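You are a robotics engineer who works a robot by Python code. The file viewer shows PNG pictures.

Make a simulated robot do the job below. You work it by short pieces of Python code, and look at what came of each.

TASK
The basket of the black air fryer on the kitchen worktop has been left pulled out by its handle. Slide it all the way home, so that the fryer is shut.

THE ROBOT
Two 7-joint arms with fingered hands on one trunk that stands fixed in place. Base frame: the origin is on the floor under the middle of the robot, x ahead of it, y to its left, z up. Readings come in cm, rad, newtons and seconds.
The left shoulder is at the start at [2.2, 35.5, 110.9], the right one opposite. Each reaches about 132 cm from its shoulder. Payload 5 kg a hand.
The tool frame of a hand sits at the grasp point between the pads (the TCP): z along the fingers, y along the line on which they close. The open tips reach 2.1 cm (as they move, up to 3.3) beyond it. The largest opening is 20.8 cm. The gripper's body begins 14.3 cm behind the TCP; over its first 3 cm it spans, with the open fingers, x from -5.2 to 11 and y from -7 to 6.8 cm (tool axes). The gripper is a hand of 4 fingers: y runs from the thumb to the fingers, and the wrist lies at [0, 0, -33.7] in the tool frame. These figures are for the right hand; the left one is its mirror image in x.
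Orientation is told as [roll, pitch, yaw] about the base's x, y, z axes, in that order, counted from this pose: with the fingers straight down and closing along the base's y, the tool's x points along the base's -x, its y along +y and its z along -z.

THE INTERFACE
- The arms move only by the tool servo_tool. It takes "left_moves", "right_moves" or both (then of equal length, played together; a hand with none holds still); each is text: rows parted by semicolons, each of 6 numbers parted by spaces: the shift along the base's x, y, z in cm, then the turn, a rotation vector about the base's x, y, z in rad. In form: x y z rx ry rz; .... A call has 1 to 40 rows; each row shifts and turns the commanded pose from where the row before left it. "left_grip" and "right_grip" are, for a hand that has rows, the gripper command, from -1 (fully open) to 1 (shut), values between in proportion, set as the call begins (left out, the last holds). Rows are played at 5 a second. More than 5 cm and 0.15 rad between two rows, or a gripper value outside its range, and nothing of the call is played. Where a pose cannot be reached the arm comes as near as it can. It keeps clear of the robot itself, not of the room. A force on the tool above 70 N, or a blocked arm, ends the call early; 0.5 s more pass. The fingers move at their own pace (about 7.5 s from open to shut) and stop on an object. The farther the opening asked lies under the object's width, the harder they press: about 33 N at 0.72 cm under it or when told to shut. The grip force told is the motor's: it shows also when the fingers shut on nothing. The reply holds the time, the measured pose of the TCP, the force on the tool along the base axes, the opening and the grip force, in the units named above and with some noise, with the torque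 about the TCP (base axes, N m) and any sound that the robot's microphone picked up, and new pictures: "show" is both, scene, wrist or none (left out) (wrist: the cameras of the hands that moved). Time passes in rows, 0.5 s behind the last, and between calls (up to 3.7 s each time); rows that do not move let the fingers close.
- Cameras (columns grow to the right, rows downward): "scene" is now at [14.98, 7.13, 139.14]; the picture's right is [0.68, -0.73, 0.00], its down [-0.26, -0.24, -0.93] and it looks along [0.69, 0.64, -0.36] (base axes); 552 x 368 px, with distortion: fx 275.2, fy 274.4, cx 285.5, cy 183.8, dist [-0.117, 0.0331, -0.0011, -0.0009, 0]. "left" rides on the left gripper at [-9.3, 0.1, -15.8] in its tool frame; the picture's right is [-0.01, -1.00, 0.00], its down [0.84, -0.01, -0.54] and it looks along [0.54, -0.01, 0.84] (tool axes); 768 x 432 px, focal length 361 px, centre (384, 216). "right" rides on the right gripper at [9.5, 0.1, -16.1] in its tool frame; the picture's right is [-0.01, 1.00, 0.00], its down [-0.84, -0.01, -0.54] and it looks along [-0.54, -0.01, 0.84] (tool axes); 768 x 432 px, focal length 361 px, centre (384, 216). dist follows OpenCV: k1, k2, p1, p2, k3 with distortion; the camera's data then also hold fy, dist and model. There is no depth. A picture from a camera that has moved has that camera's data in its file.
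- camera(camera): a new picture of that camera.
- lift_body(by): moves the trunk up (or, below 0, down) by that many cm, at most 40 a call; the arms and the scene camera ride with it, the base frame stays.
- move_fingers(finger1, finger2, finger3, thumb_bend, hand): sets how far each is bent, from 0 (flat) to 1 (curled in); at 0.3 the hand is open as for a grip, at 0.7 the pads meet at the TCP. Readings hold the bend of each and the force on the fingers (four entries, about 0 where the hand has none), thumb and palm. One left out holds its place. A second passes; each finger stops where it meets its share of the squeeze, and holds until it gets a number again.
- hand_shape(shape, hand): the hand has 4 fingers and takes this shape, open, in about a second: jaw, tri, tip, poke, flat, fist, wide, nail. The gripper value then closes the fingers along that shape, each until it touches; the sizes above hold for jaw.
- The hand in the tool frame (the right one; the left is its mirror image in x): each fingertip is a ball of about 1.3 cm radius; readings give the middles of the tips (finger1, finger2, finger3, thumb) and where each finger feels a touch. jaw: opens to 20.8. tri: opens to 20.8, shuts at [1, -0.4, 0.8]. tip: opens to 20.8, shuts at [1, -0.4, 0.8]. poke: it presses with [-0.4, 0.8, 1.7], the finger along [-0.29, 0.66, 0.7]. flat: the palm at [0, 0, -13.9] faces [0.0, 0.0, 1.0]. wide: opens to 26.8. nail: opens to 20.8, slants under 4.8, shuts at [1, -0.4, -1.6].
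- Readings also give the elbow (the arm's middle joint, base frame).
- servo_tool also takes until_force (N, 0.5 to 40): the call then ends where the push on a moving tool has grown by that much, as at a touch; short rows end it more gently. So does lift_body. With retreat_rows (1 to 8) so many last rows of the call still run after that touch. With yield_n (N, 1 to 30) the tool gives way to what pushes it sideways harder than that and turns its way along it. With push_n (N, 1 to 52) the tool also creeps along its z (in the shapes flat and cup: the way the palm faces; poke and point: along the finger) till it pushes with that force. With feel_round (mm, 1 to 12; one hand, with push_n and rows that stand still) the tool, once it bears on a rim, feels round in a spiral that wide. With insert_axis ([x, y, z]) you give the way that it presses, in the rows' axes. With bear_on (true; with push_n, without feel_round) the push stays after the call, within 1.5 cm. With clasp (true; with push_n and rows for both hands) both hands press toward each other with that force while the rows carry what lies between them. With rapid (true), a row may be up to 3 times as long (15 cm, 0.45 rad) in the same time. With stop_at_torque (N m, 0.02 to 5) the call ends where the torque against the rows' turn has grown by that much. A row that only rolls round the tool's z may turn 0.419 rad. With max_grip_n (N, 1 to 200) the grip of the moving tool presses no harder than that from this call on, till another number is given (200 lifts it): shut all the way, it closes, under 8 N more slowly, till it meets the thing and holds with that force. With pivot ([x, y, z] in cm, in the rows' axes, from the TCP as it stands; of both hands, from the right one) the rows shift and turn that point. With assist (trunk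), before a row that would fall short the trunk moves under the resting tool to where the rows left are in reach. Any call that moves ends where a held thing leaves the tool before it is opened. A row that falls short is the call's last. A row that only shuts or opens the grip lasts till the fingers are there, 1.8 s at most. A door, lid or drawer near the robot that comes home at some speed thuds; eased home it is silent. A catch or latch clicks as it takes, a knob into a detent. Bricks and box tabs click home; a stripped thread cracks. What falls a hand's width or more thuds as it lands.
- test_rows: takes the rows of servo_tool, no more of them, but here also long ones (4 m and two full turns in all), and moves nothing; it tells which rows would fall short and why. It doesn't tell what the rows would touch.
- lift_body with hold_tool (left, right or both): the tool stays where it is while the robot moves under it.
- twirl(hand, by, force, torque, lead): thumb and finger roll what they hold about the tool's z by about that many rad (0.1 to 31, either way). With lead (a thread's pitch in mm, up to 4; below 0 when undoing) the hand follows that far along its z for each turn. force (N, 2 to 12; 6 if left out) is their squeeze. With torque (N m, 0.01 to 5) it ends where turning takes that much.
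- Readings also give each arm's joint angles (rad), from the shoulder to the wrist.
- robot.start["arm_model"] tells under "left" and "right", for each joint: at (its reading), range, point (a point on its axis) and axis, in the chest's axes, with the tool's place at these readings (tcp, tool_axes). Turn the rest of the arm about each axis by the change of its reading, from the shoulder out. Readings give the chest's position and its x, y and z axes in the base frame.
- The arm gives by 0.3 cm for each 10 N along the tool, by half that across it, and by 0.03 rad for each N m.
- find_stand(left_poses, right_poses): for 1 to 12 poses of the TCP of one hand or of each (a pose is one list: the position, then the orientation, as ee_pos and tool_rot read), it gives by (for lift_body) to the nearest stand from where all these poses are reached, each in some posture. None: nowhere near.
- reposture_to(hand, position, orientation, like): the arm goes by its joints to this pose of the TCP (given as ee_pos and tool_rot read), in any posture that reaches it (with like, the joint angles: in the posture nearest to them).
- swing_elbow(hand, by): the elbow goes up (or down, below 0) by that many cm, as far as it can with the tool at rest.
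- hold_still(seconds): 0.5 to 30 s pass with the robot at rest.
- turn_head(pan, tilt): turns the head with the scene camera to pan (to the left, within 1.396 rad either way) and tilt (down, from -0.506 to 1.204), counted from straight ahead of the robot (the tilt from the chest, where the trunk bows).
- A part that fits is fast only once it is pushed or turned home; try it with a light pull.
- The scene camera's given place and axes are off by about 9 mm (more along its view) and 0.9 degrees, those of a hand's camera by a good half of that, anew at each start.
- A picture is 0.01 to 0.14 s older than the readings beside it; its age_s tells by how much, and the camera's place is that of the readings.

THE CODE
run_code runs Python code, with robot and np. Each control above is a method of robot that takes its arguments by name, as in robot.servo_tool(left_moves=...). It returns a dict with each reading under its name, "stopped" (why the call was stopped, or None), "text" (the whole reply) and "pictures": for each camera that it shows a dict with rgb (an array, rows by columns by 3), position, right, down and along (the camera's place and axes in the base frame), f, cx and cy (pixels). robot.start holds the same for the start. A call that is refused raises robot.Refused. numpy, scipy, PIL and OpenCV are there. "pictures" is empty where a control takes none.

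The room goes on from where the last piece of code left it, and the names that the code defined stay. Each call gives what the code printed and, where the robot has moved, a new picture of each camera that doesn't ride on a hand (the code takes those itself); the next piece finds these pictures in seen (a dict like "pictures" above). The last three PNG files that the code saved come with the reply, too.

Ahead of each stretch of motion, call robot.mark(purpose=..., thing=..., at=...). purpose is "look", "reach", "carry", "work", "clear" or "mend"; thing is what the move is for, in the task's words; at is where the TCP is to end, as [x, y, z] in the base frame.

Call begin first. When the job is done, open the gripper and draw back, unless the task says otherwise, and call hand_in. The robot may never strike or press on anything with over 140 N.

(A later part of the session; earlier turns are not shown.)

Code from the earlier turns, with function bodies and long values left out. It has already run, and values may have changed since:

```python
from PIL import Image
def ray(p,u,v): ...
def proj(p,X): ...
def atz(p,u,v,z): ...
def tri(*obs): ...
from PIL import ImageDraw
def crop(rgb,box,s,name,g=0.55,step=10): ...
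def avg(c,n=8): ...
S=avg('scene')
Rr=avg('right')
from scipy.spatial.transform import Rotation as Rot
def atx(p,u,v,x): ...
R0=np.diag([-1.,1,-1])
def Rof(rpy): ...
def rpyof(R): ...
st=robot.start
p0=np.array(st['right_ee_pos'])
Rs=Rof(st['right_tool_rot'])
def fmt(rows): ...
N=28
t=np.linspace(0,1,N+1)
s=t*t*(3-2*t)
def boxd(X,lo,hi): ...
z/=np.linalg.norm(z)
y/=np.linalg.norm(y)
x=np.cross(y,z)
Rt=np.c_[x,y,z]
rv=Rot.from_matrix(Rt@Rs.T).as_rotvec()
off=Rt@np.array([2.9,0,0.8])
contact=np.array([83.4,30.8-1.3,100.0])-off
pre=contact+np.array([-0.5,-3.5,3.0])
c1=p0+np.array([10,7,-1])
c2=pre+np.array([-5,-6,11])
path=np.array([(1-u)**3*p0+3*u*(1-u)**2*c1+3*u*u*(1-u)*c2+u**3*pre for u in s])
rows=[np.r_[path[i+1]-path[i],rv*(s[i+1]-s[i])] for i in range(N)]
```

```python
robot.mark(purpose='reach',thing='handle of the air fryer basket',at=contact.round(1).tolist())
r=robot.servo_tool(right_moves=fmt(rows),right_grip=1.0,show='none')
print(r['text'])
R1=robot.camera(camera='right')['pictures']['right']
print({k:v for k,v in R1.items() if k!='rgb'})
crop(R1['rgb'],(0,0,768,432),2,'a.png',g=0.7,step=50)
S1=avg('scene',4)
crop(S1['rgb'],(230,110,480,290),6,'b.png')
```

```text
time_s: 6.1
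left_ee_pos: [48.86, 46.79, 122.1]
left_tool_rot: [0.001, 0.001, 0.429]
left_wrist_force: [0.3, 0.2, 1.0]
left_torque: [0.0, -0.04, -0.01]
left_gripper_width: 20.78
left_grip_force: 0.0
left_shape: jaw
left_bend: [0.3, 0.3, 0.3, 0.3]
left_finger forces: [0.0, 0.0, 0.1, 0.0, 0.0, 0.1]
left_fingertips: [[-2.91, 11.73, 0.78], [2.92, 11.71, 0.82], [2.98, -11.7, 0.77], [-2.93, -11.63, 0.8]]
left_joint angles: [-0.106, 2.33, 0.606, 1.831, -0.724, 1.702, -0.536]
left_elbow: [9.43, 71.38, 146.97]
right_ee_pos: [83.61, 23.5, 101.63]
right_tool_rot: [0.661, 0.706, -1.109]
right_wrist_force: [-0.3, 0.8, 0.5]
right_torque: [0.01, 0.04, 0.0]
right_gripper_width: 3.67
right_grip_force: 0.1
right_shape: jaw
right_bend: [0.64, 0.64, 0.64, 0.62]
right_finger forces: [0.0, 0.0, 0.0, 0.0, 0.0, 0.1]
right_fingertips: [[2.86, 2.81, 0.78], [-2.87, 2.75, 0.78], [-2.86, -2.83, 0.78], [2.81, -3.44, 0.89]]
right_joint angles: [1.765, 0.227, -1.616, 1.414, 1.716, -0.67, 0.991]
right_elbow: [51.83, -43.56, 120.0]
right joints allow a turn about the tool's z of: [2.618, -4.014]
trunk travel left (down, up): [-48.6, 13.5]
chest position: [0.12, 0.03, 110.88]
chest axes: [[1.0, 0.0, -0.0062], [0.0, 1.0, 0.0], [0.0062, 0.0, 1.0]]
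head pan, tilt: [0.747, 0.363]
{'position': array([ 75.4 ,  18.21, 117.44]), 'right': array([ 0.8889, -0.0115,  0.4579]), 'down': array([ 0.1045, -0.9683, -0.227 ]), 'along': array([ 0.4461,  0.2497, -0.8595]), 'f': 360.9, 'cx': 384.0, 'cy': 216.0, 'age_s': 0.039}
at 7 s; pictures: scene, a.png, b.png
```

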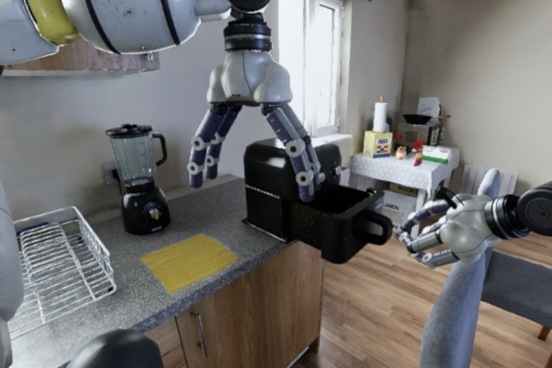

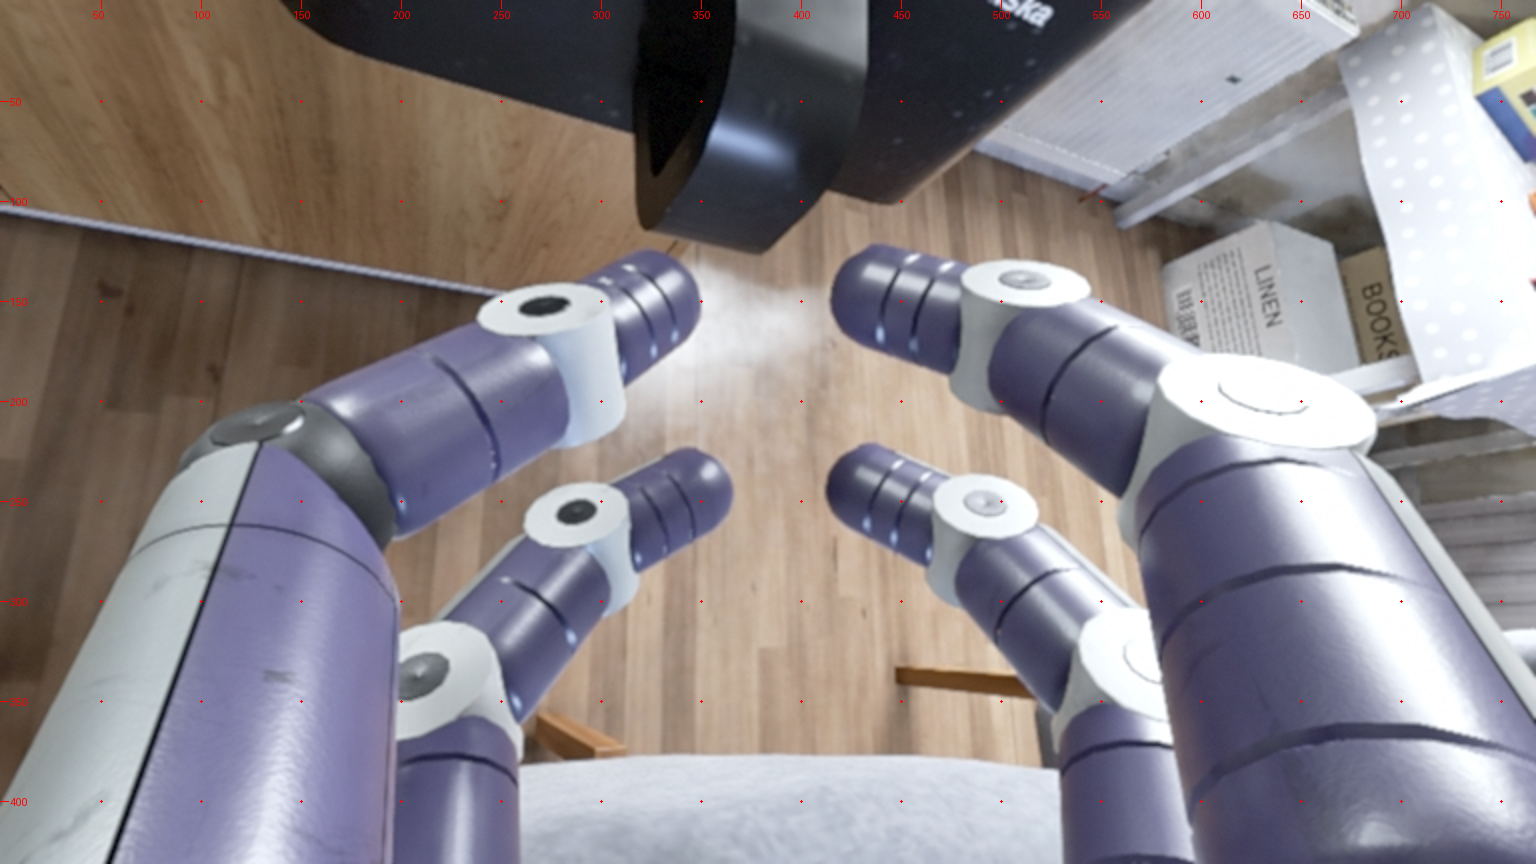

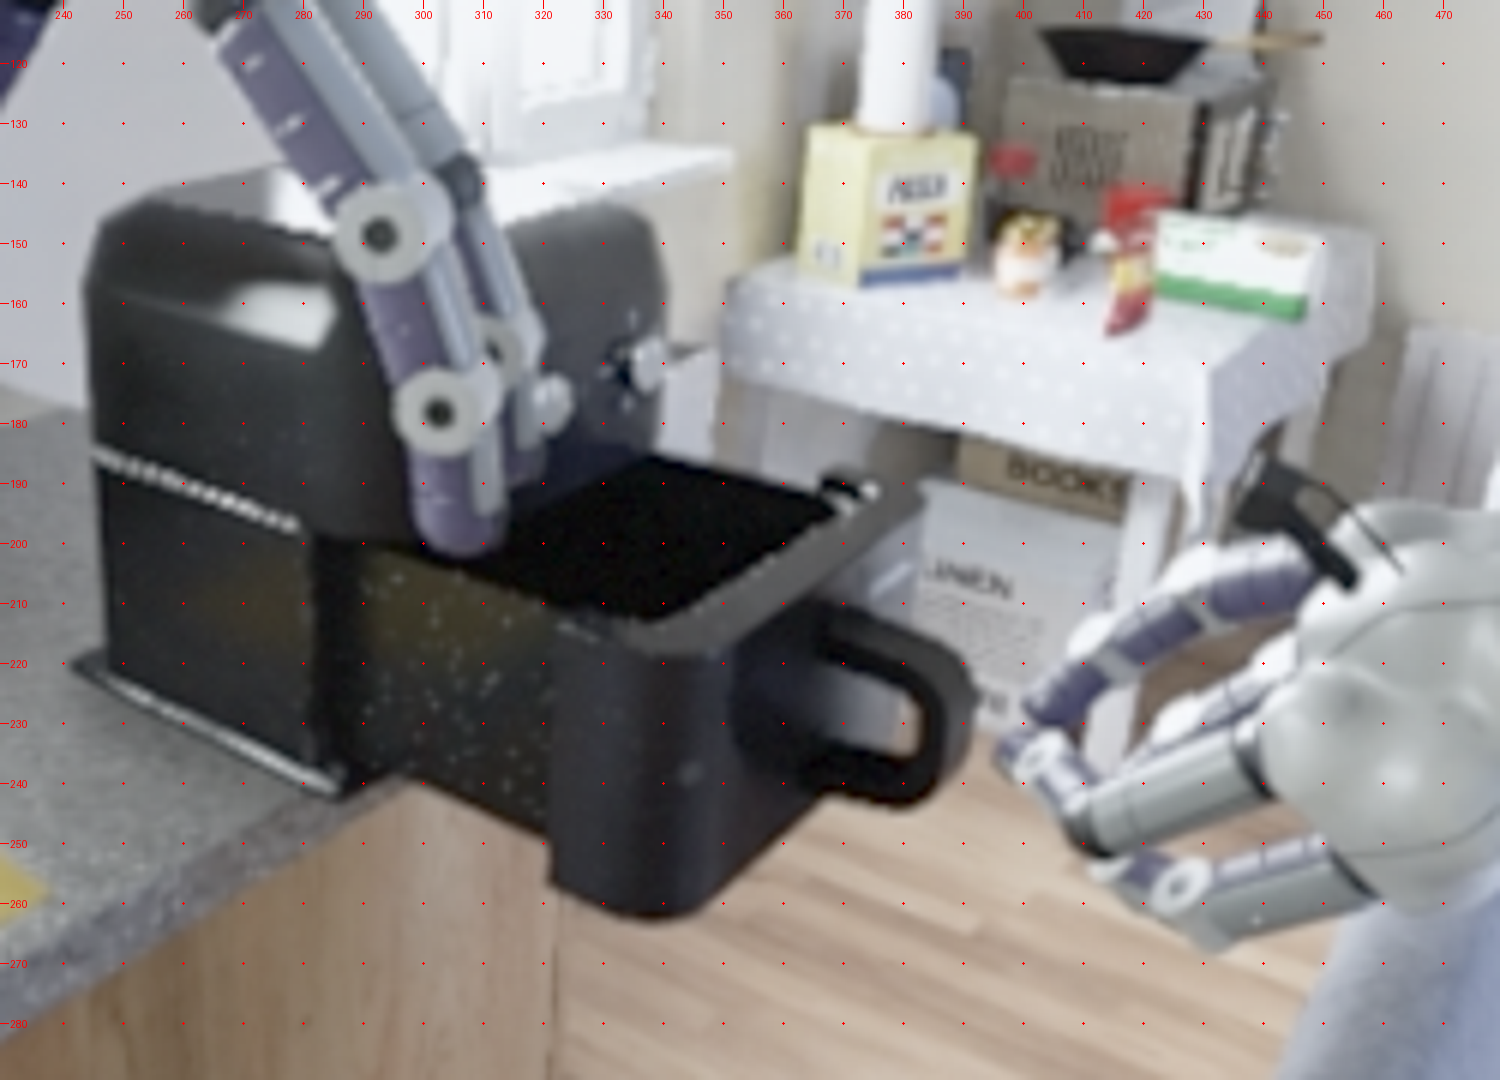

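```python
R1=avg('right',4)
crop(R1['rgb'],(280,0,540,200),5,'a.png',g=0.55,step=20)
print('logo far',tri((R1,523,17),(Rr,505.5,392.5)))
for x_ in [80.5,81.5,82.5]:
    print(x_,'R1',[atx(R1,*q,x_).round(1).tolist() for q in [(367,2),(366,25),(357,57),(347,80),(335,100),(324,114),(318,100)]])
    print(x_,'R0',[atx(Rr,*q,x_).round(1).tolist() for q in [(547,354.5),(518,341),(505,327),(498.5,309),(502,305)]])
for x_ in [84.5,85.5,86.5]:
    print(x_,'R1',[atx(R1,*q,x_).round(1).tolist() for q in [(432,2),(433,40),(425,72),(410,96),(395,113),(380,126)]])
    print(x_,'R0',[atx(Rr,*q,x_).round(1).tolist() for q in [(534,368),(510,360),(497,352),(490,340),(486,325)]])
print('tip in scene',proj(S1,np.array(r['right_ee_pos'])+Rof(r['right_tool_rot'])@np.array([2.9,-1.3,.8])),proj(S1,np.array(r['right_ee_pos'])+Rof(r['right_tool_rot'])@np.array([2.9,1.3,.8])))
print('tip in hand cam',proj(R1,np.array(r['right_ee_pos'])+Rof(r['right_tool_rot'])@np.array([2.9,0,.8])))
a,b=atz(R1,170,22,91),atz(R1,315,66,91);print(a,b,np.degrees(np.arctan2(*(b-a)[[1,0]])))
a,b=atz(R1,0,104,5),atz(R1,245,145,5);print(a,b,np.degrees(np.arctan2(*(b-a)[[1,0]])))
```

```text
logo far (array([101.2 ,  45.73,  97.76]), [0.01, 0.01])
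80.5 R1 [[80.5, 30.5, 106.3], [80.5, 29.5, 106.2], [80.5, 28.6, 105.3], [80.5, 28.2, 104.2], [80.5, 28.1, 102.6], [80.5, 28.2, 100.9], [80.5, 29.7, 99.7]]
80.5 R0 [[80.5, 36.2, 105.8], [80.5, 31.5, 104.9], [80.5, 29.9, 102.9], [80.5, 29.9, 99.4], [80.5, 30.9, 98.1]]
81.5 R1 [[81.5, 32.9, 104.1], [81.5, 31.7, 104.0], [81.5, 30.6, 102.9], [81.5, 30.1, 101.6], [81.5, 30.0, 99.7], [81.5, 30.2, 97.6], [81.5, 32.0, 96.2]]
81.5 R0 [[81.5, 37.5, 104.7], [81.5, 32.6, 103.9], [81.5, 31.0, 101.8], [81.5, 30.9, 98.1], [81.5, 32.0, 96.9]]
82.5 R1 [[82.5, 35.3, 101.9], [82.5, 33.9, 101.8], [82.5, 32.6, 100.5], [82.5, 32.1, 99.0], [82.5, 31.9, 96.8], [82.5, 32.1, 94.4], [82.5, 34.2, 92.7]]
82.5 R0 [[82.5, 38.7, 103.7], [82.5, 33.7, 102.8], [82.5, 32.0, 100.7], [82.5, 32.0, 96.9], [82.5, 33.1, 95.6]]
84.5 R1 [[84.5, 33.1, 105.4], [84.5, 30.9, 105.3], [84.5, 29.7, 104.5], [84.5, 29.1, 103.1], [84.5, 29.0, 101.4], [84.5, 29.1, 99.5]]
84.5 R0 [[84.5, 37.1, 105.2], [84.5, 32.8, 105.1], [84.5, 30.7, 104.3], [84.5, 30.0, 102.3], [84.5, 30.1, 99.3]]
85.5 R1 [[85.5, 34.8, 104.1], [85.5, 32.3, 104.0], [85.5, 30.9, 103.1], [85.5, 30.3, 101.5], [85.5, 30.2, 99.7], [85.5, 30.3, 97.5]]
85.5 R0 [[85.5, 38.3, 104.3], [85.5, 33.8, 104.1], [85.5, 31.7, 103.3], [85.5, 31.0, 101.3], [85.5, 31.1, 98.2]]
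86.5 R1 [[86.5, 36.4, 102.8], [86.5, 33.7, 102.7], [86.5, 32.2, 101.7], [86.5, 31.6, 99.9], [86.5, 31.4, 97.9], [86.5, 31.5, 95.6]]
86.5 R0 [[86.5, 39.4, 103.3], [86.5, 34.8, 103.2], [86.5, 32.6, 102.4], [86.5, 31.9, 100.3], [86.5, 32.0, 97.1]]
tip in scene [404.63082449 230.17663296] [408.54594831 222.99407772]
tip in hand cam [383.23849365 143.73090932]
[71.79115406 38.57647564 91.        ] [82.60788718 38.50793218 91.        ] -0.36306696679209705
[28.50549916 67.73155599  5.        ] [84.82227201 68.63017185  5.        ] 0.9141597465471134
at 7 s; pictures: a.png
```

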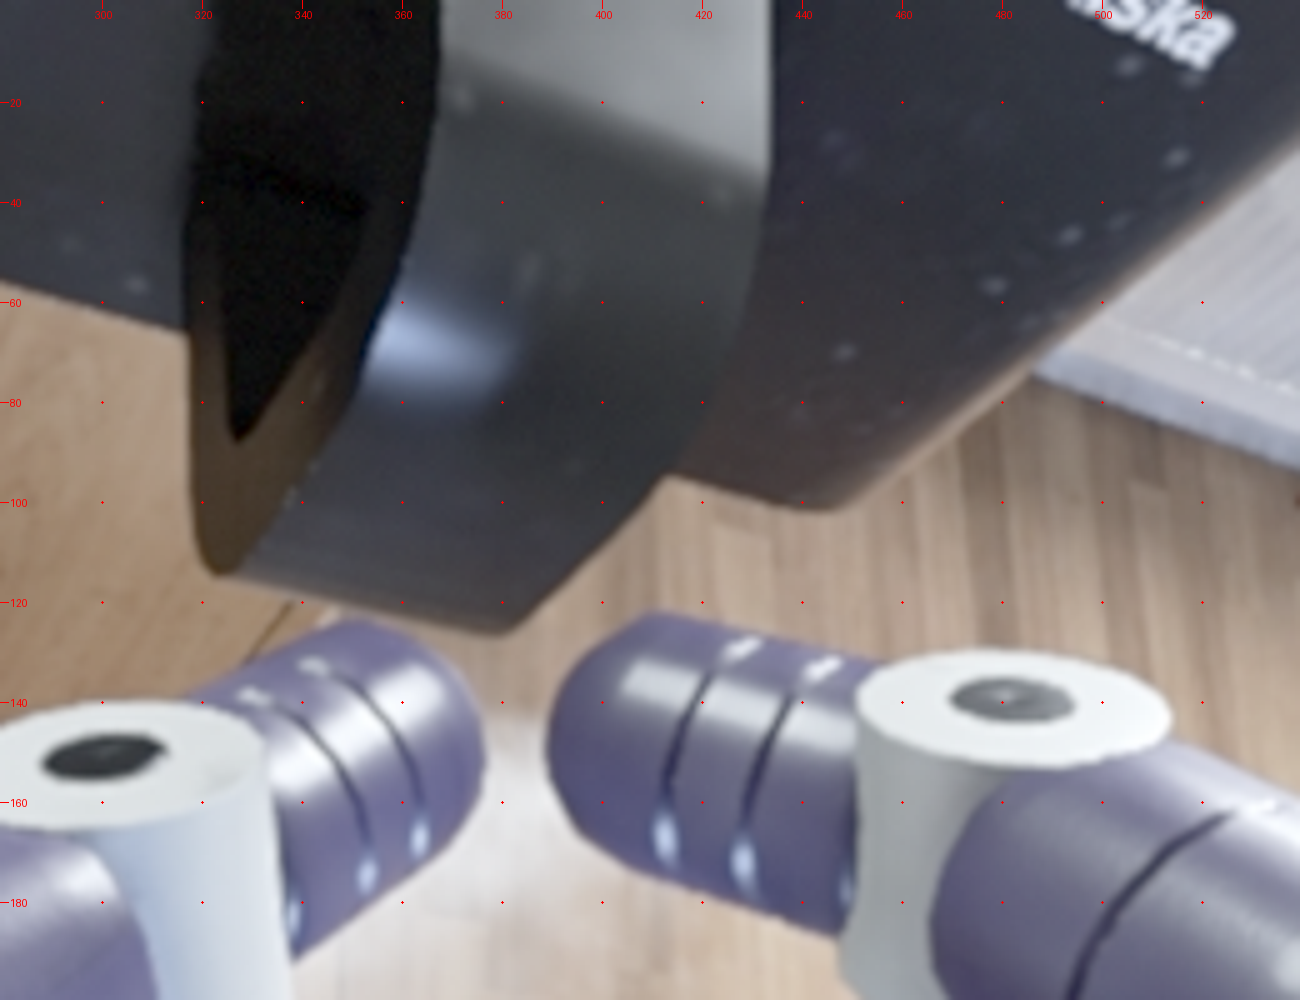

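```python
S1=avg('scene',8)
rr=robot.camera(camera='right')
print({k:rr[k] for k in rr if k.startswith('right_')})
pe=np.array(r['right_ee_pos']);Re=Rof(r['right_tool_rot'])
box=(355,200,445,275);sc=14
im=crop(S1['rgb'],box,sc,'a.png');d=ImageDraw.Draw(im)
for tp in rr.get('right_fingertips',[[2.9,1.45,.8],[2.9,-1.45,.8],[-2.9,1.45,.8],[-2.9,-1.45,.8]]):
    u,v=proj(S1,pe+Re@np.array(tp));X=(u-box[0]+.5)*sc;Y=(v-box[1]+.5)*sc;q=1.3*275/72*sc
    d.ellipse([X-q,Y-q,X+q,Y+q],outline='lime');print(u,v)
im.save('a.png')
```

```text
{}
408.76721006459707 222.58656859792757
404.4002674813662 230.59795325165328
423.06725319571126 236.69628546045763
418.9842939406469 244.87065968544135
at 7 s; pictures: a.png
```

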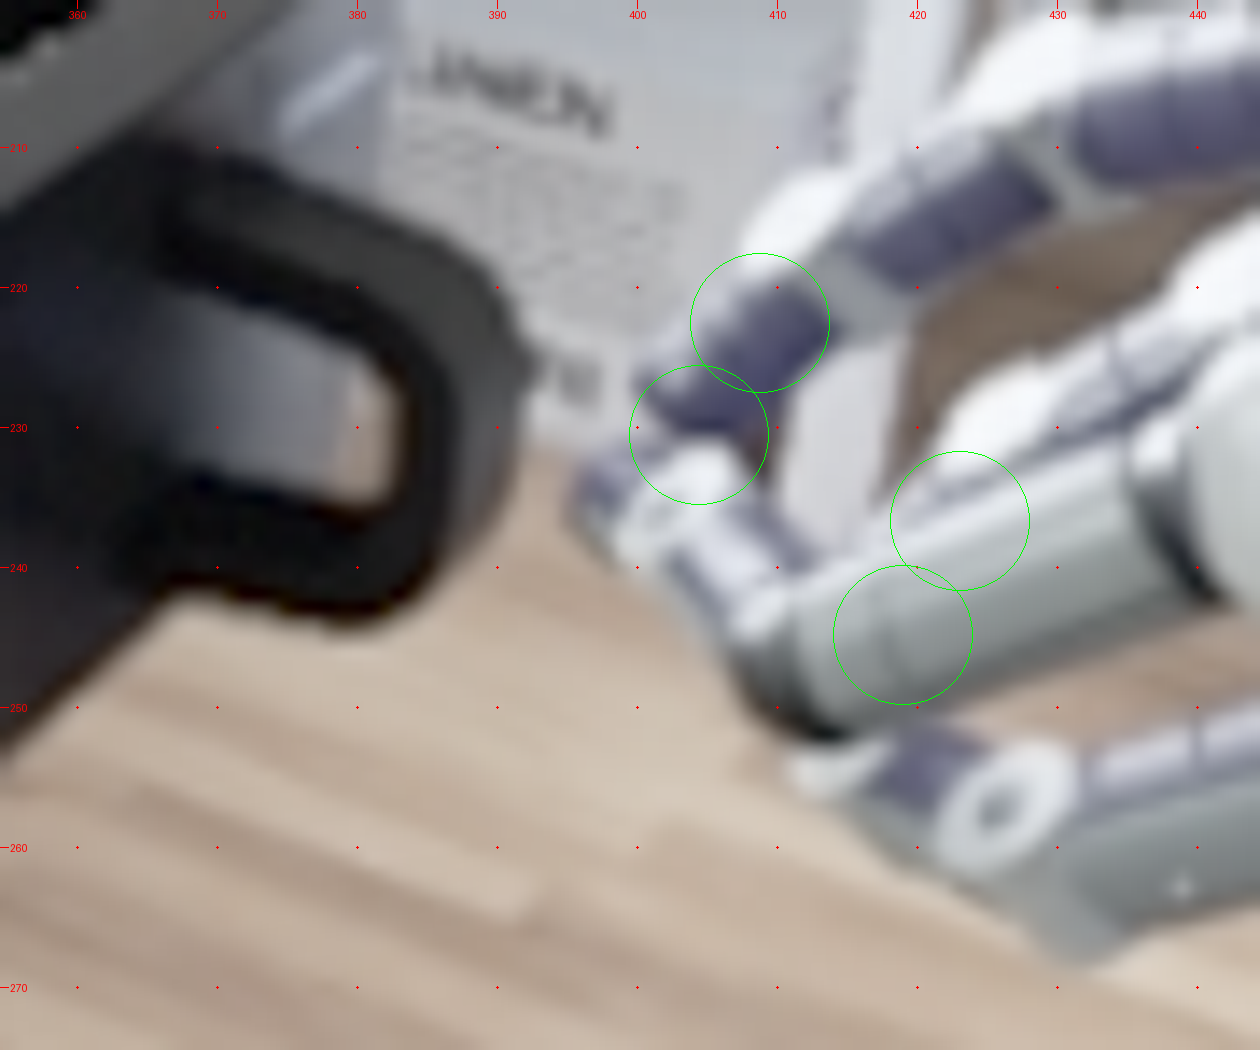

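```python
contact=np.array([83.25,29.9-1.3,100.2])-off
D=contact-pre;print(contact,D)
rows=[[D[0]*.25,.2,D[2]*.25,0,0,0],[D[0]*.3,.5,D[2]*.3,0,0,0],[D[0]*.3,.7,D[2]*.3,0,0,0],[D[0]*.15,.8,D[2]*.15,0,0,0],[0,D[1]-2.2+.5,0,0,0,0]]+[[0,.5,0,0,0,0]]*25
robot.mark(purpose='work',thing='basket of the air fryer',at=(contact+[0,15.7,0]).round(1).tolist())
r=robot.servo_tool(right_moves=fmt(rows),until_force=12,show='none')
def rep(r): print('\n'.join(l for l in r['text'].split('\n') if not l.startswith(('left_','chest','head','trunk'))),'\nstopped:',r['stopped'])
rep(r)
R2=robot.camera(camera='right')['pictures']['right']
crop(R2['rgb'],(0,0,768,432),2,'a.png',g=0.7,step=50)
S2=avg('scene',8)
crop(S2['rgb'],(230,125,405,275),8,'b.png')
```

```text
[83.991981   26.03797214 98.80878562] [ 0.35  2.6  -2.8 ]
time_s: 14.6
right_ee_pos: [84.07, 39.2, 98.7]
right_tool_rot: [0.661, 0.706, -1.109]
right_wrist_force: [0.3, -1.5, 0.5]
right_torque: [-0.02, 0.0, 0.0]
right_gripper_width: 0.01
right_grip_force: 14.8
right_shape: jaw
right_bend: [0.71, 0.71, 0.71, 0.7]
right_finger forces: [0.1, 0.0, 0.0, 0.1, 0.0, 0.0]
right_fingertips: [[2.95, 0.77, 0.79], [-2.88, 0.95, 0.88], [-2.87, -0.98, 0.95], [2.94, -1.13, 0.83]]
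right_joint angles: [1.724, -0.08, -1.623, 1.107, 1.696, -0.653, 0.988]
right_elbow: [51.99, -27.89, 118.06]
right joints allow a turn about the tool's z of: [2.094, -4.014] 
stopped: None
at 15 s; pictures: scene, a.png, b.png
```

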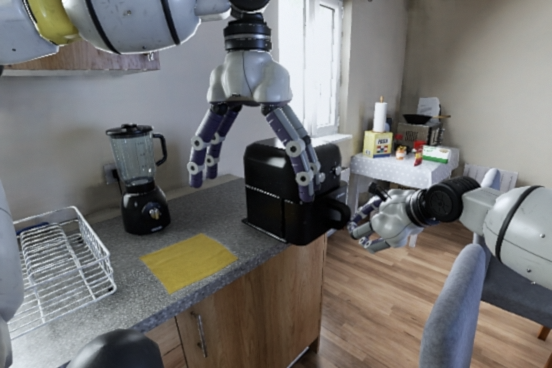

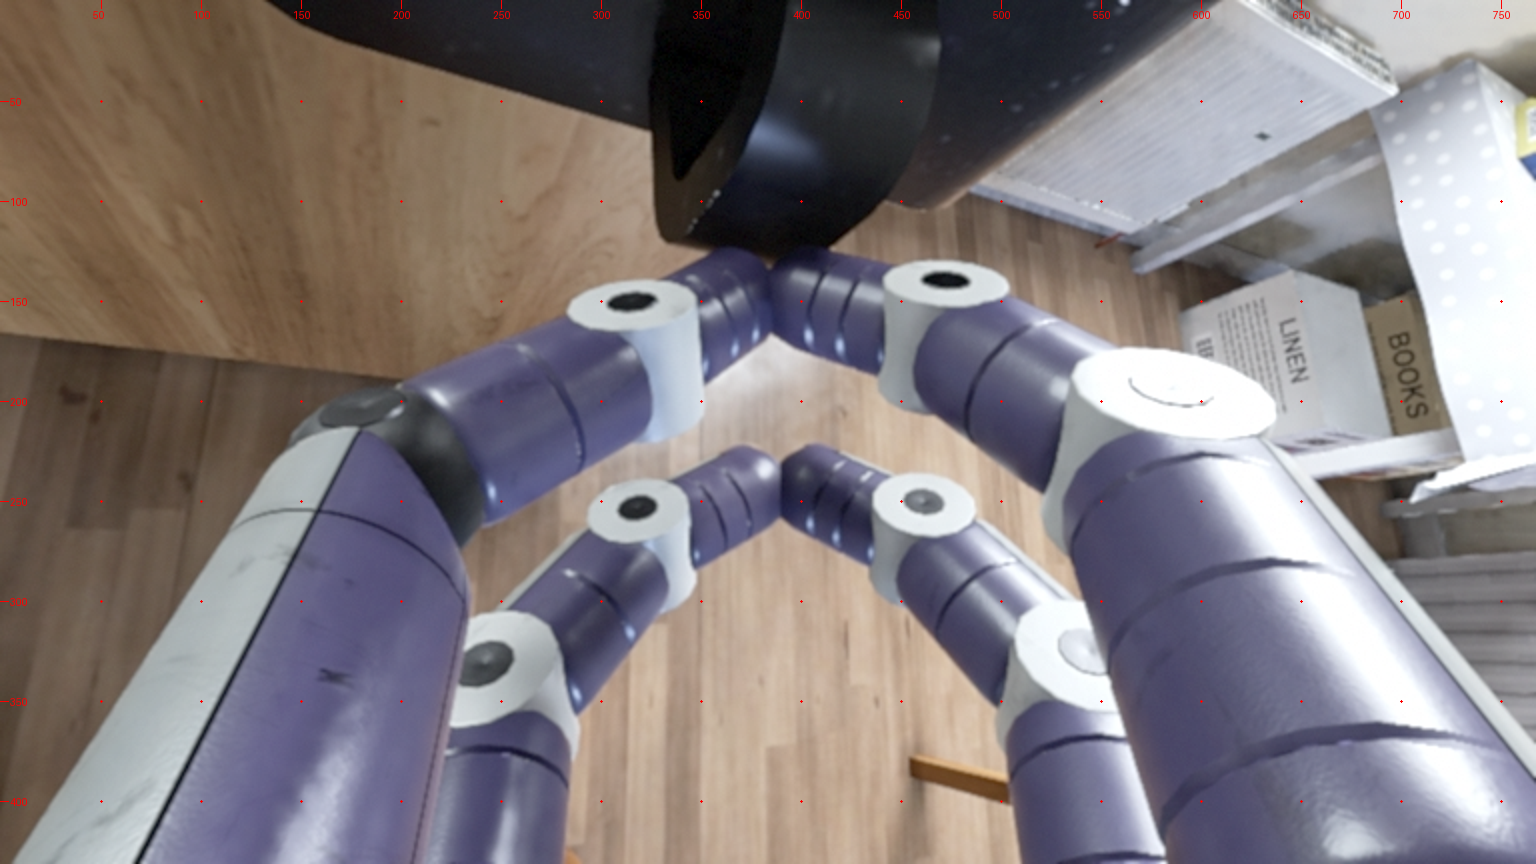

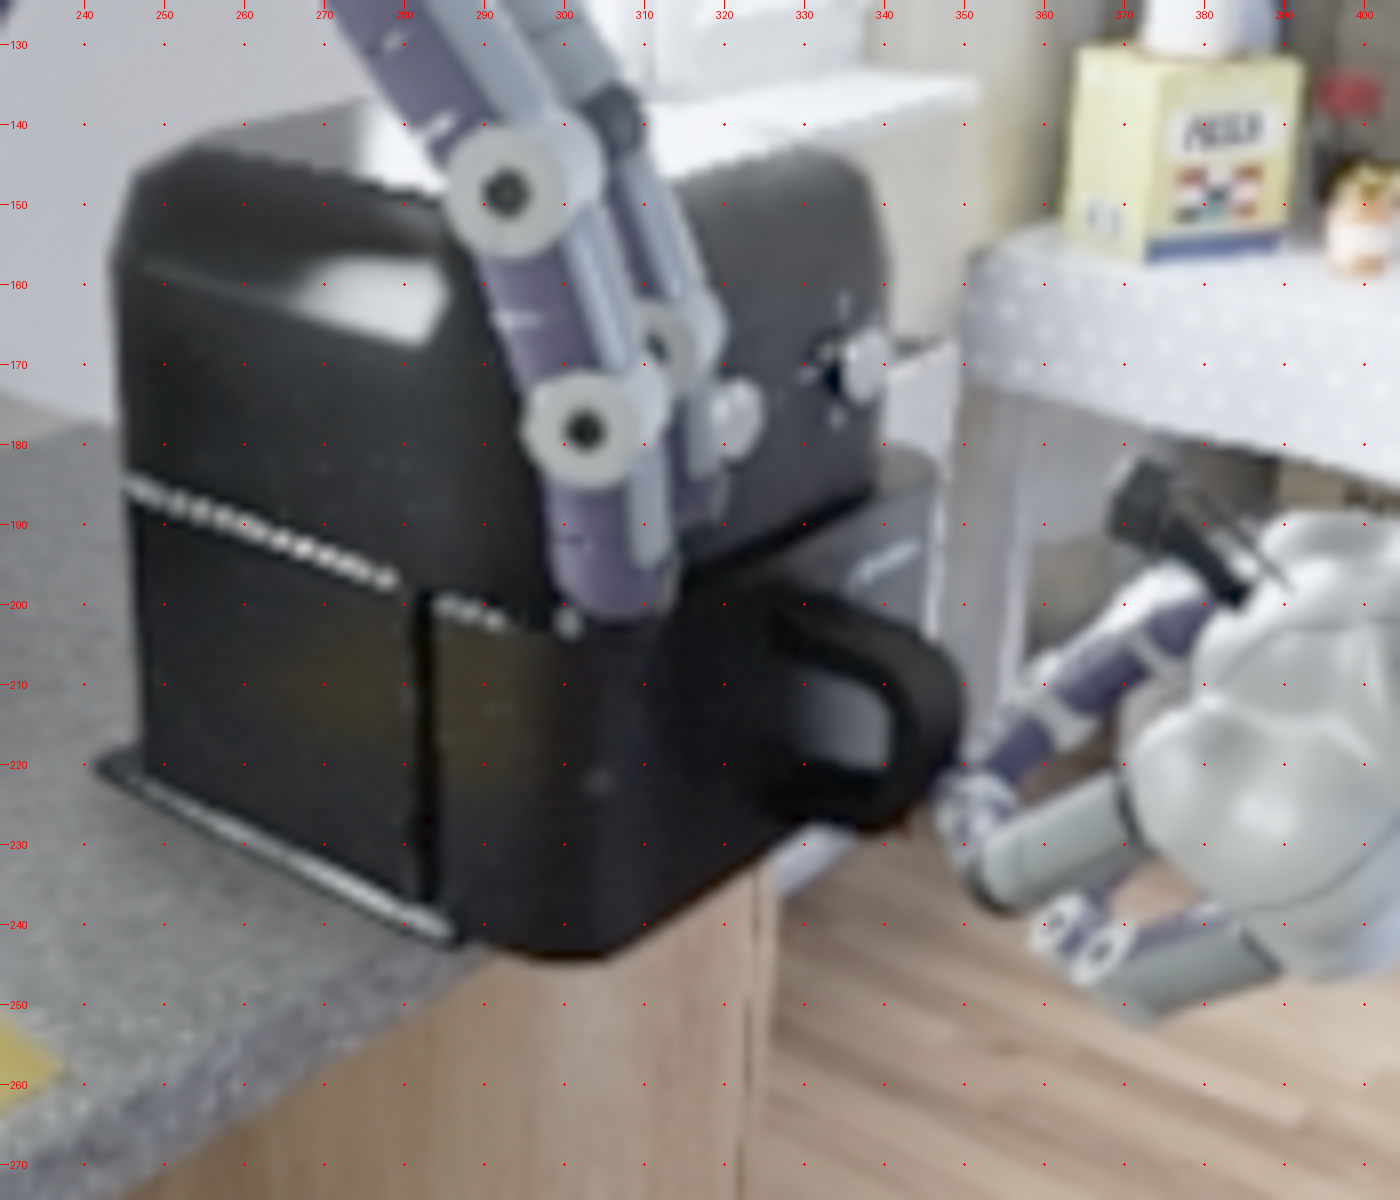

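```python
robot.mark(purpose='work',thing='basket of the air fryer',at=[84.0,41.0,98.8])
r=robot.servo_tool(right_moves=fmt([[0,.22,0,0,0,0]]*15),until_force=12,show='none')
rep(r)
R3=robot.camera(camera='right')['pictures']['right']
crop(R3['rgb'],(0,0,768,432),2,'a.png',g=0.7,step=50)
S3=avg('scene',8)
crop(S3['rgb'],(230,125,405,275),8,'b.png')
```

```text
time_s: 17.2
right_ee_pos: [84.14, 40.56, 98.92]
right_tool_rot: [0.665, 0.707, -1.106]
right_wrist_force: [-0.7, -4.3, 0.7]
right_torque: [0.07, 0.0, 0.05]
right_gripper_width: 0.01
right_grip_force: 33.4
right_shape: jaw
right_bend: [0.71, 0.71, 0.71, 0.71]
right_finger forces: [0.0, 0.0, 0.0, 0.0, 0.0, 0.1]
right_fingertips: [[2.95, 0.77, 0.79], [-2.95, 0.88, 0.83], [-2.93, -0.9, 0.77], [2.98, -0.97, 0.72]]
right_joint angles: [1.724, -0.112, -1.625, 1.068, 1.71, -0.653, 0.974]
right_elbow: [51.96, -26.23, 117.92]
right joints allow a turn about the tool's z of: [2.094, -3.84]
heard: click
stopped in row 10 (right hand): the force on the tool changed by as much as was asked; the commanded pose now lies on the row's line, as far along as the tool got 
stopped: stopped in row 10 (right hand): the force on the tool changed by as much as was asked; the commanded pose now lies on the row's line, as far along as the tool got
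at 17 s; pictures: scene, a.png, b.png
```

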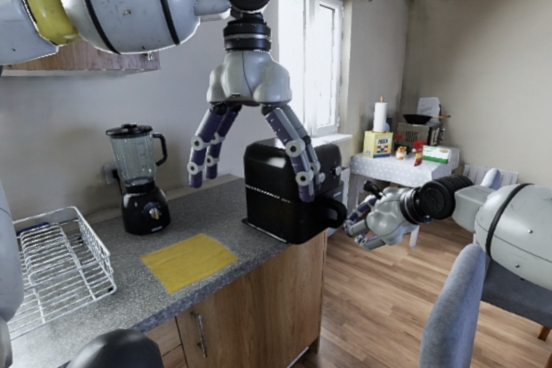

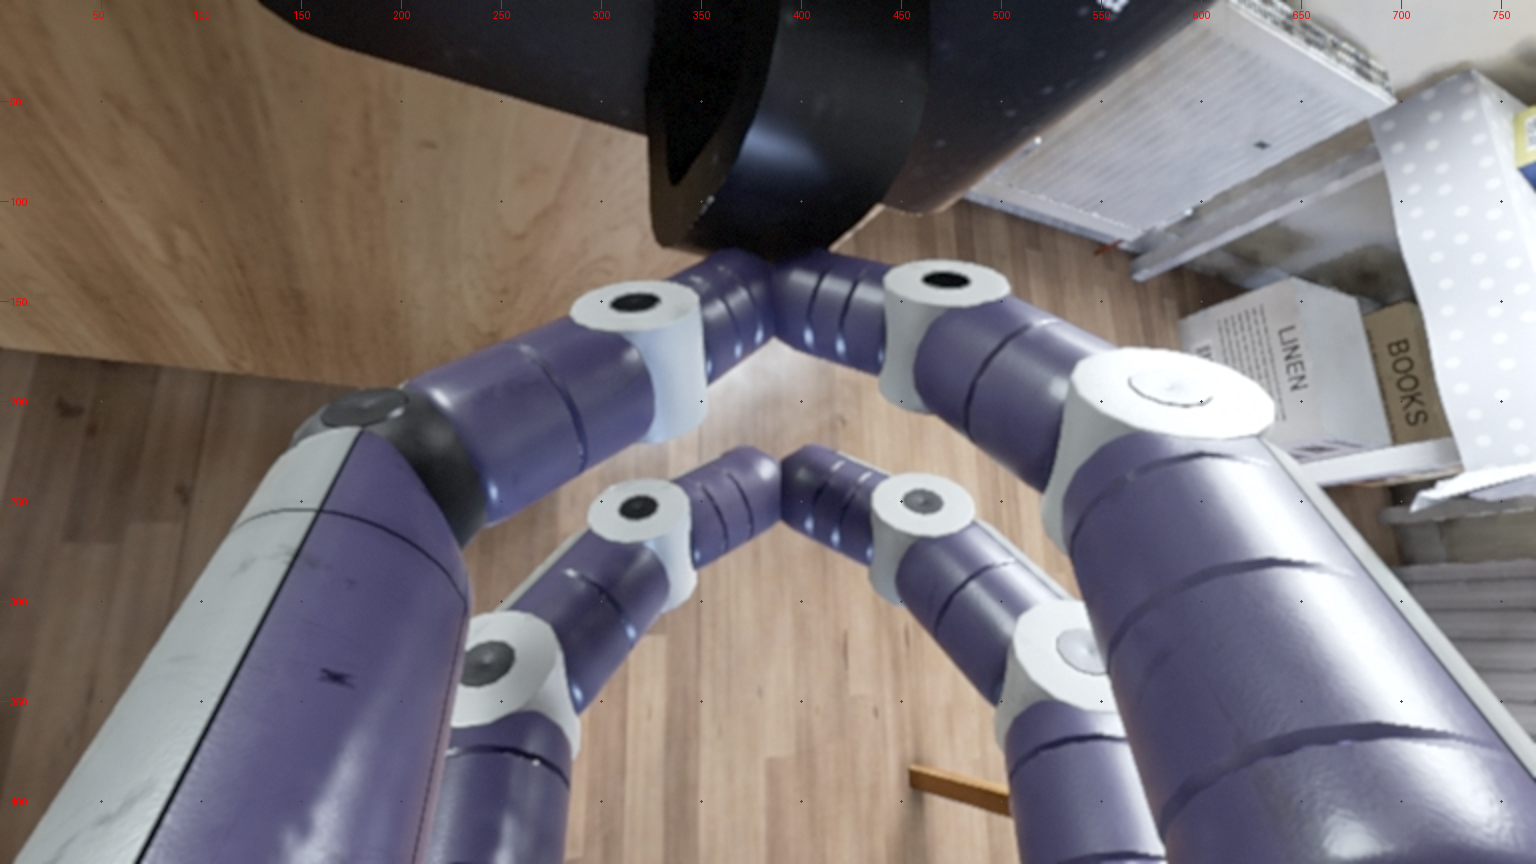

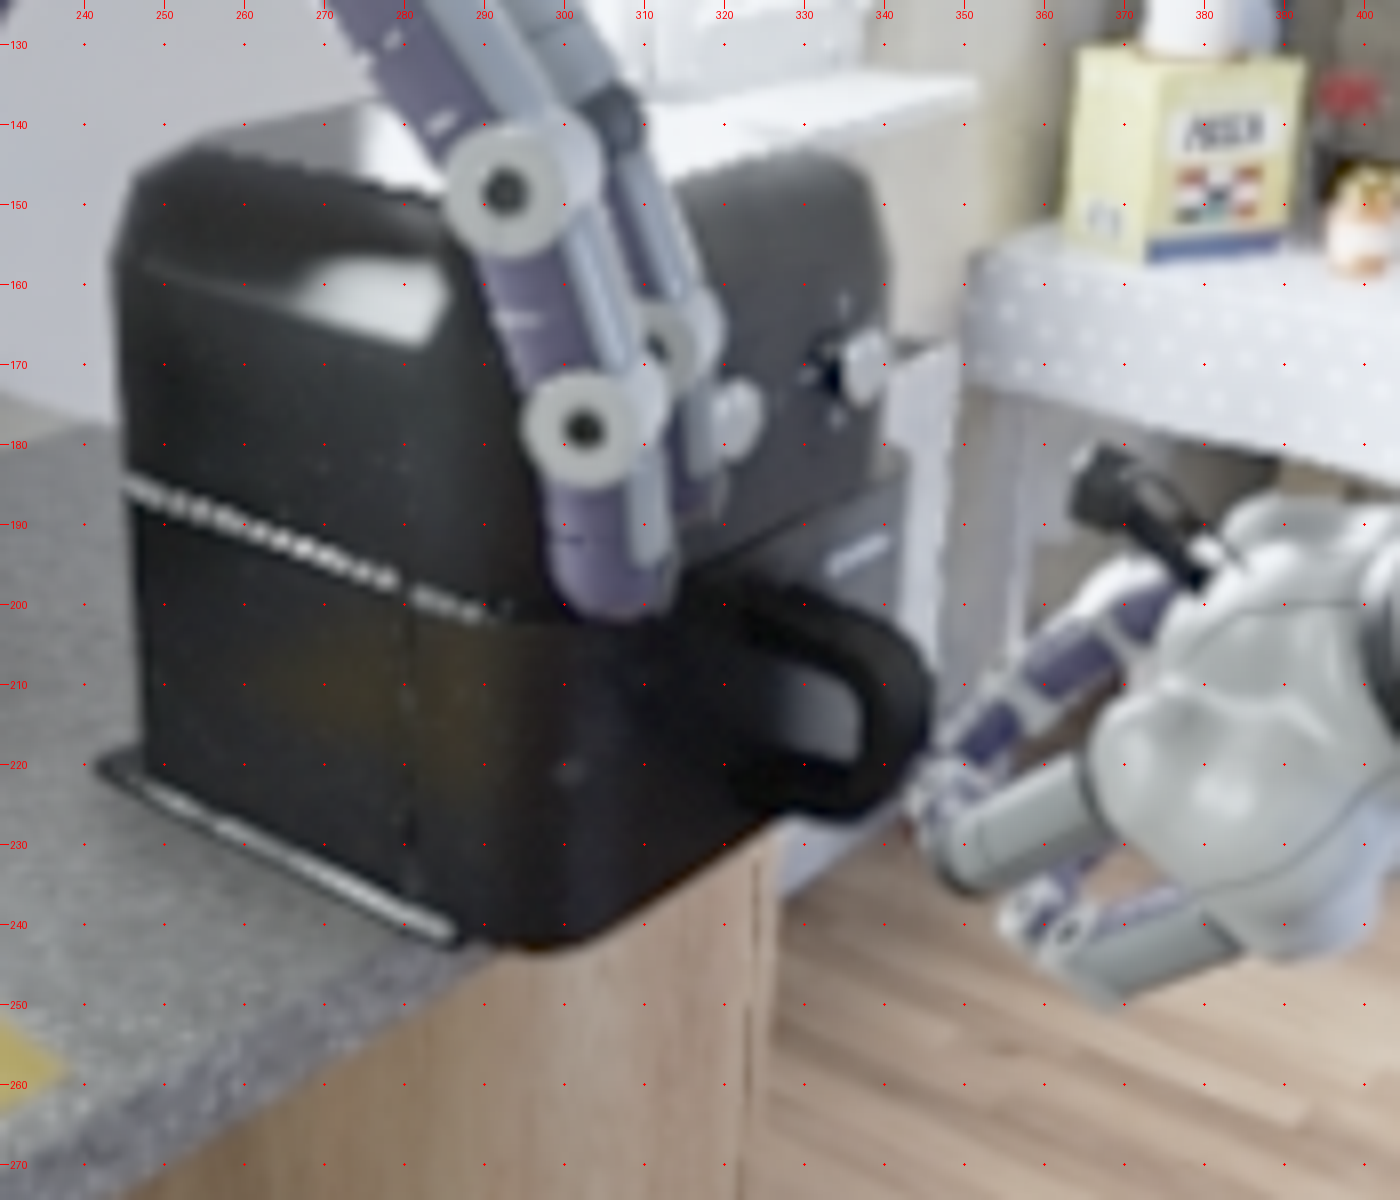

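```python
pc=np.array(r['right_ee_pos']);end=pc+[-5,-14,13]
robot.mark(purpose='clear',thing='handle of the air fryer basket',at=end.round(1).tolist())
n=16;t=np.linspace(0,1,n+1);s_=0.85*t*t*(3-2*t)+0.15*(2*t-t*t)
c=pc+[-1,-8,2]
pp=np.array([(1-u)**2*pc+2*u*(1-u)*c+u*u*end for u in s_])
r=robot.servo_tool(right_moves=fmt([np.r_[d_,0,0,0] for d_ in np.diff(pp,axis=0)]),right_grip=-1,show='none')
rep(r)
S4=avg('scene',8)
crop(S4['rgb'],(230,125,405,275),8,'b.png')
Image.fromarray(np.vstack([S['rgb'],S4['rgb']]).astype(np.uint8)).resize((1104,1472),Image.LANCZOS).save('a.png')
```

```text
time_s: 20.8
right_ee_pos: [78.95, 26.6, 111.64]
right_tool_rot: [0.664, 0.705, -1.106]
right_wrist_force: [0.7, -0.2, -0.1]
right_torque: [-0.04, 0.02, 0.0]
right_gripper_width: 20.82
right_grip_force: 0.0
right_shape: jaw
right_bend: [0.3, 0.3, 0.3, 0.3]
right_finger forces: [0.1, 0.0, 0.0, 0.1, 0.0, 0.1]
right_fingertips: [[2.81, 11.73, 0.93], [-2.86, 11.55, 0.85], [-2.95, -11.67, 0.89], [2.92, -11.73, 0.79]]
right_joint angles: [1.874, 0.188, -1.553, 1.436, 1.726, -0.763, 1.103]
right_elbow: [50.76, -41.5, 125.48]
right joints allow a turn about the tool's z of: [2.443, -4.014] 
stopped: None
at 21 s; pictures: scene, b.png, a.png
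```

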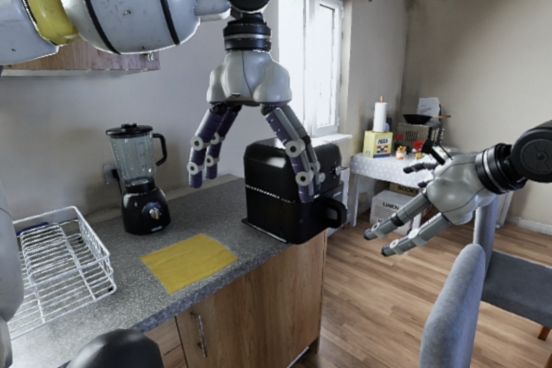

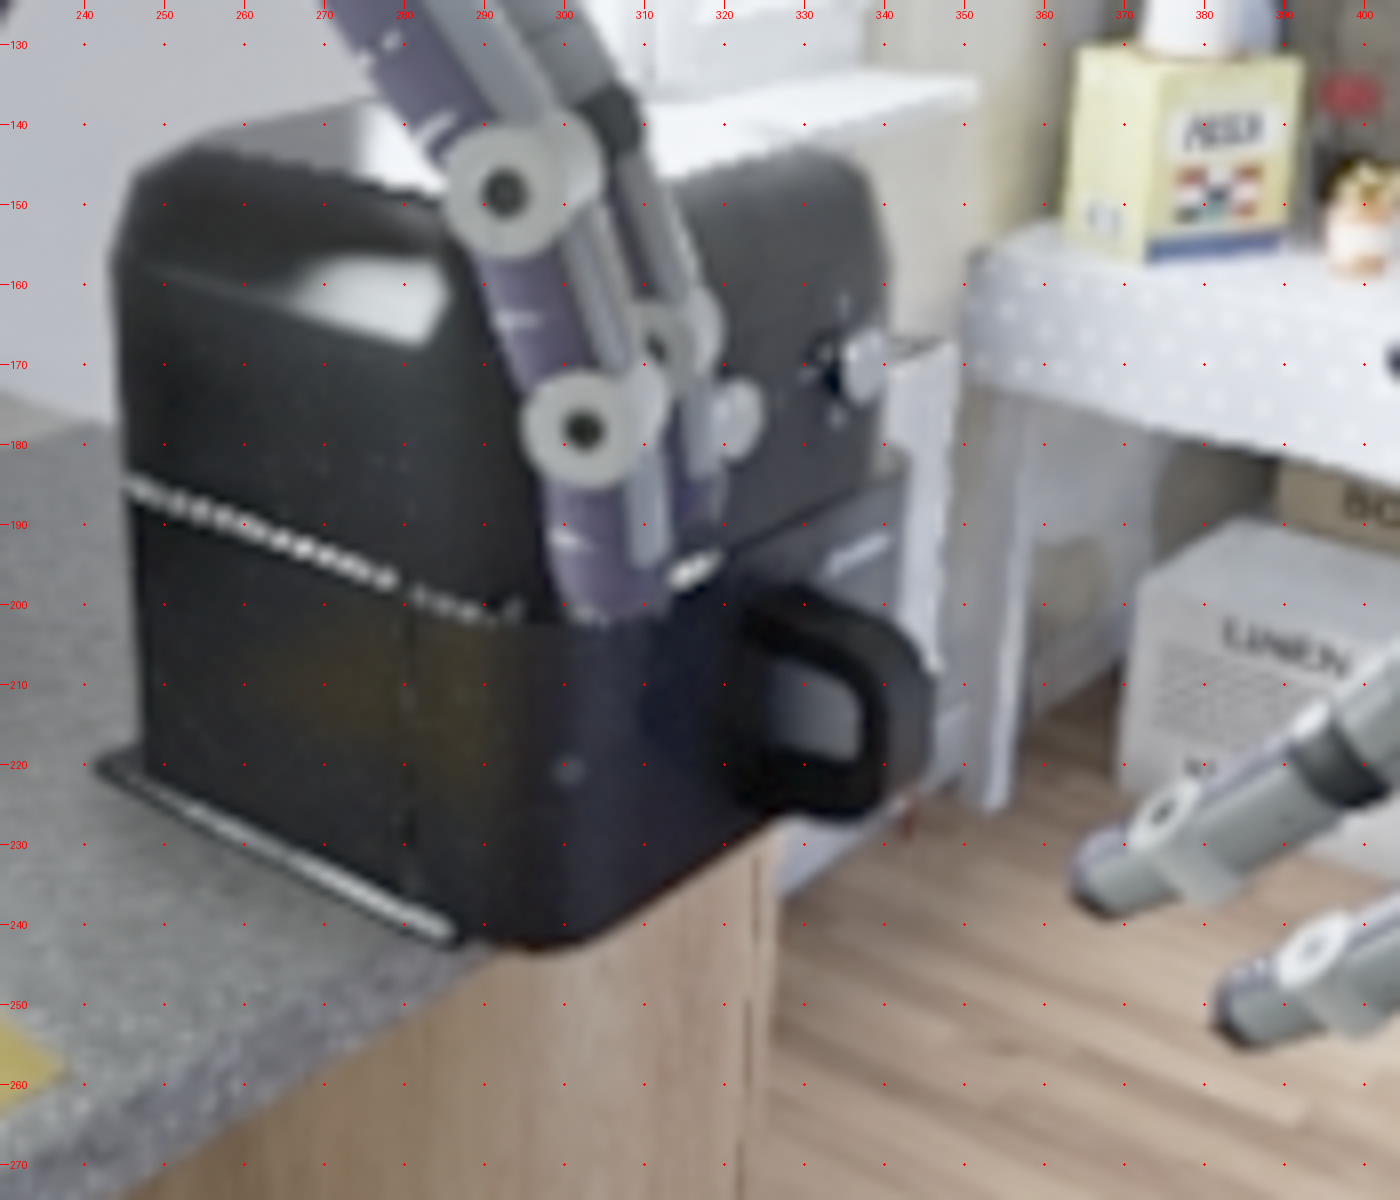

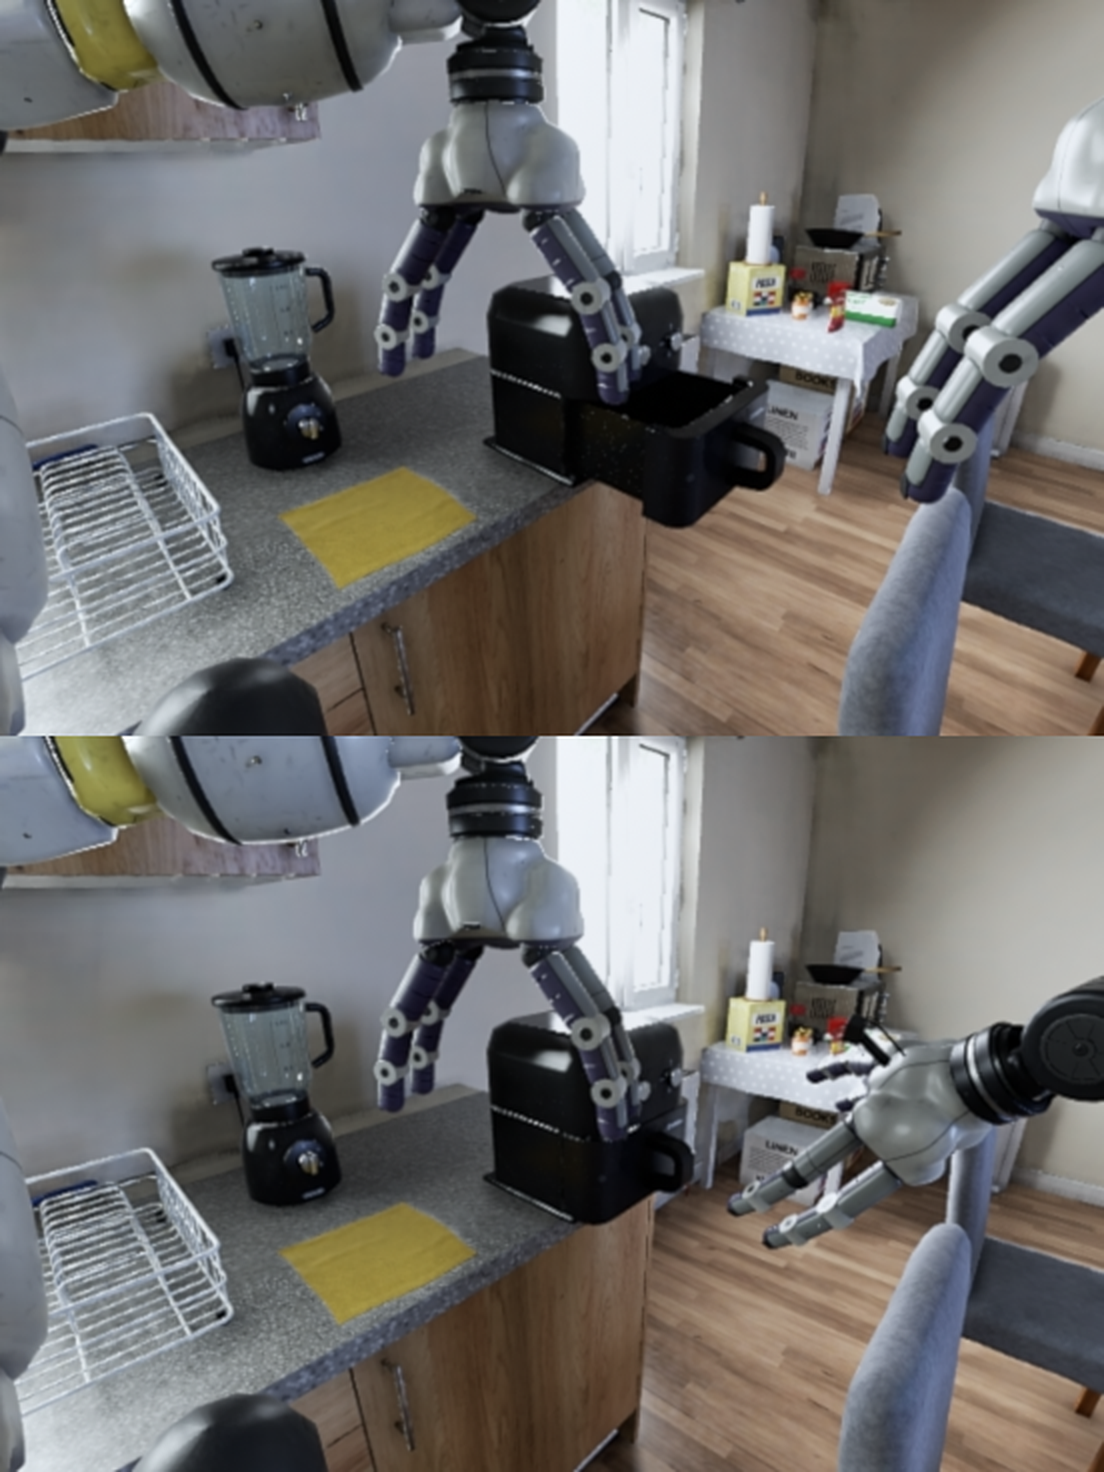

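Request:
hand_in()

```text
Handed in.
```

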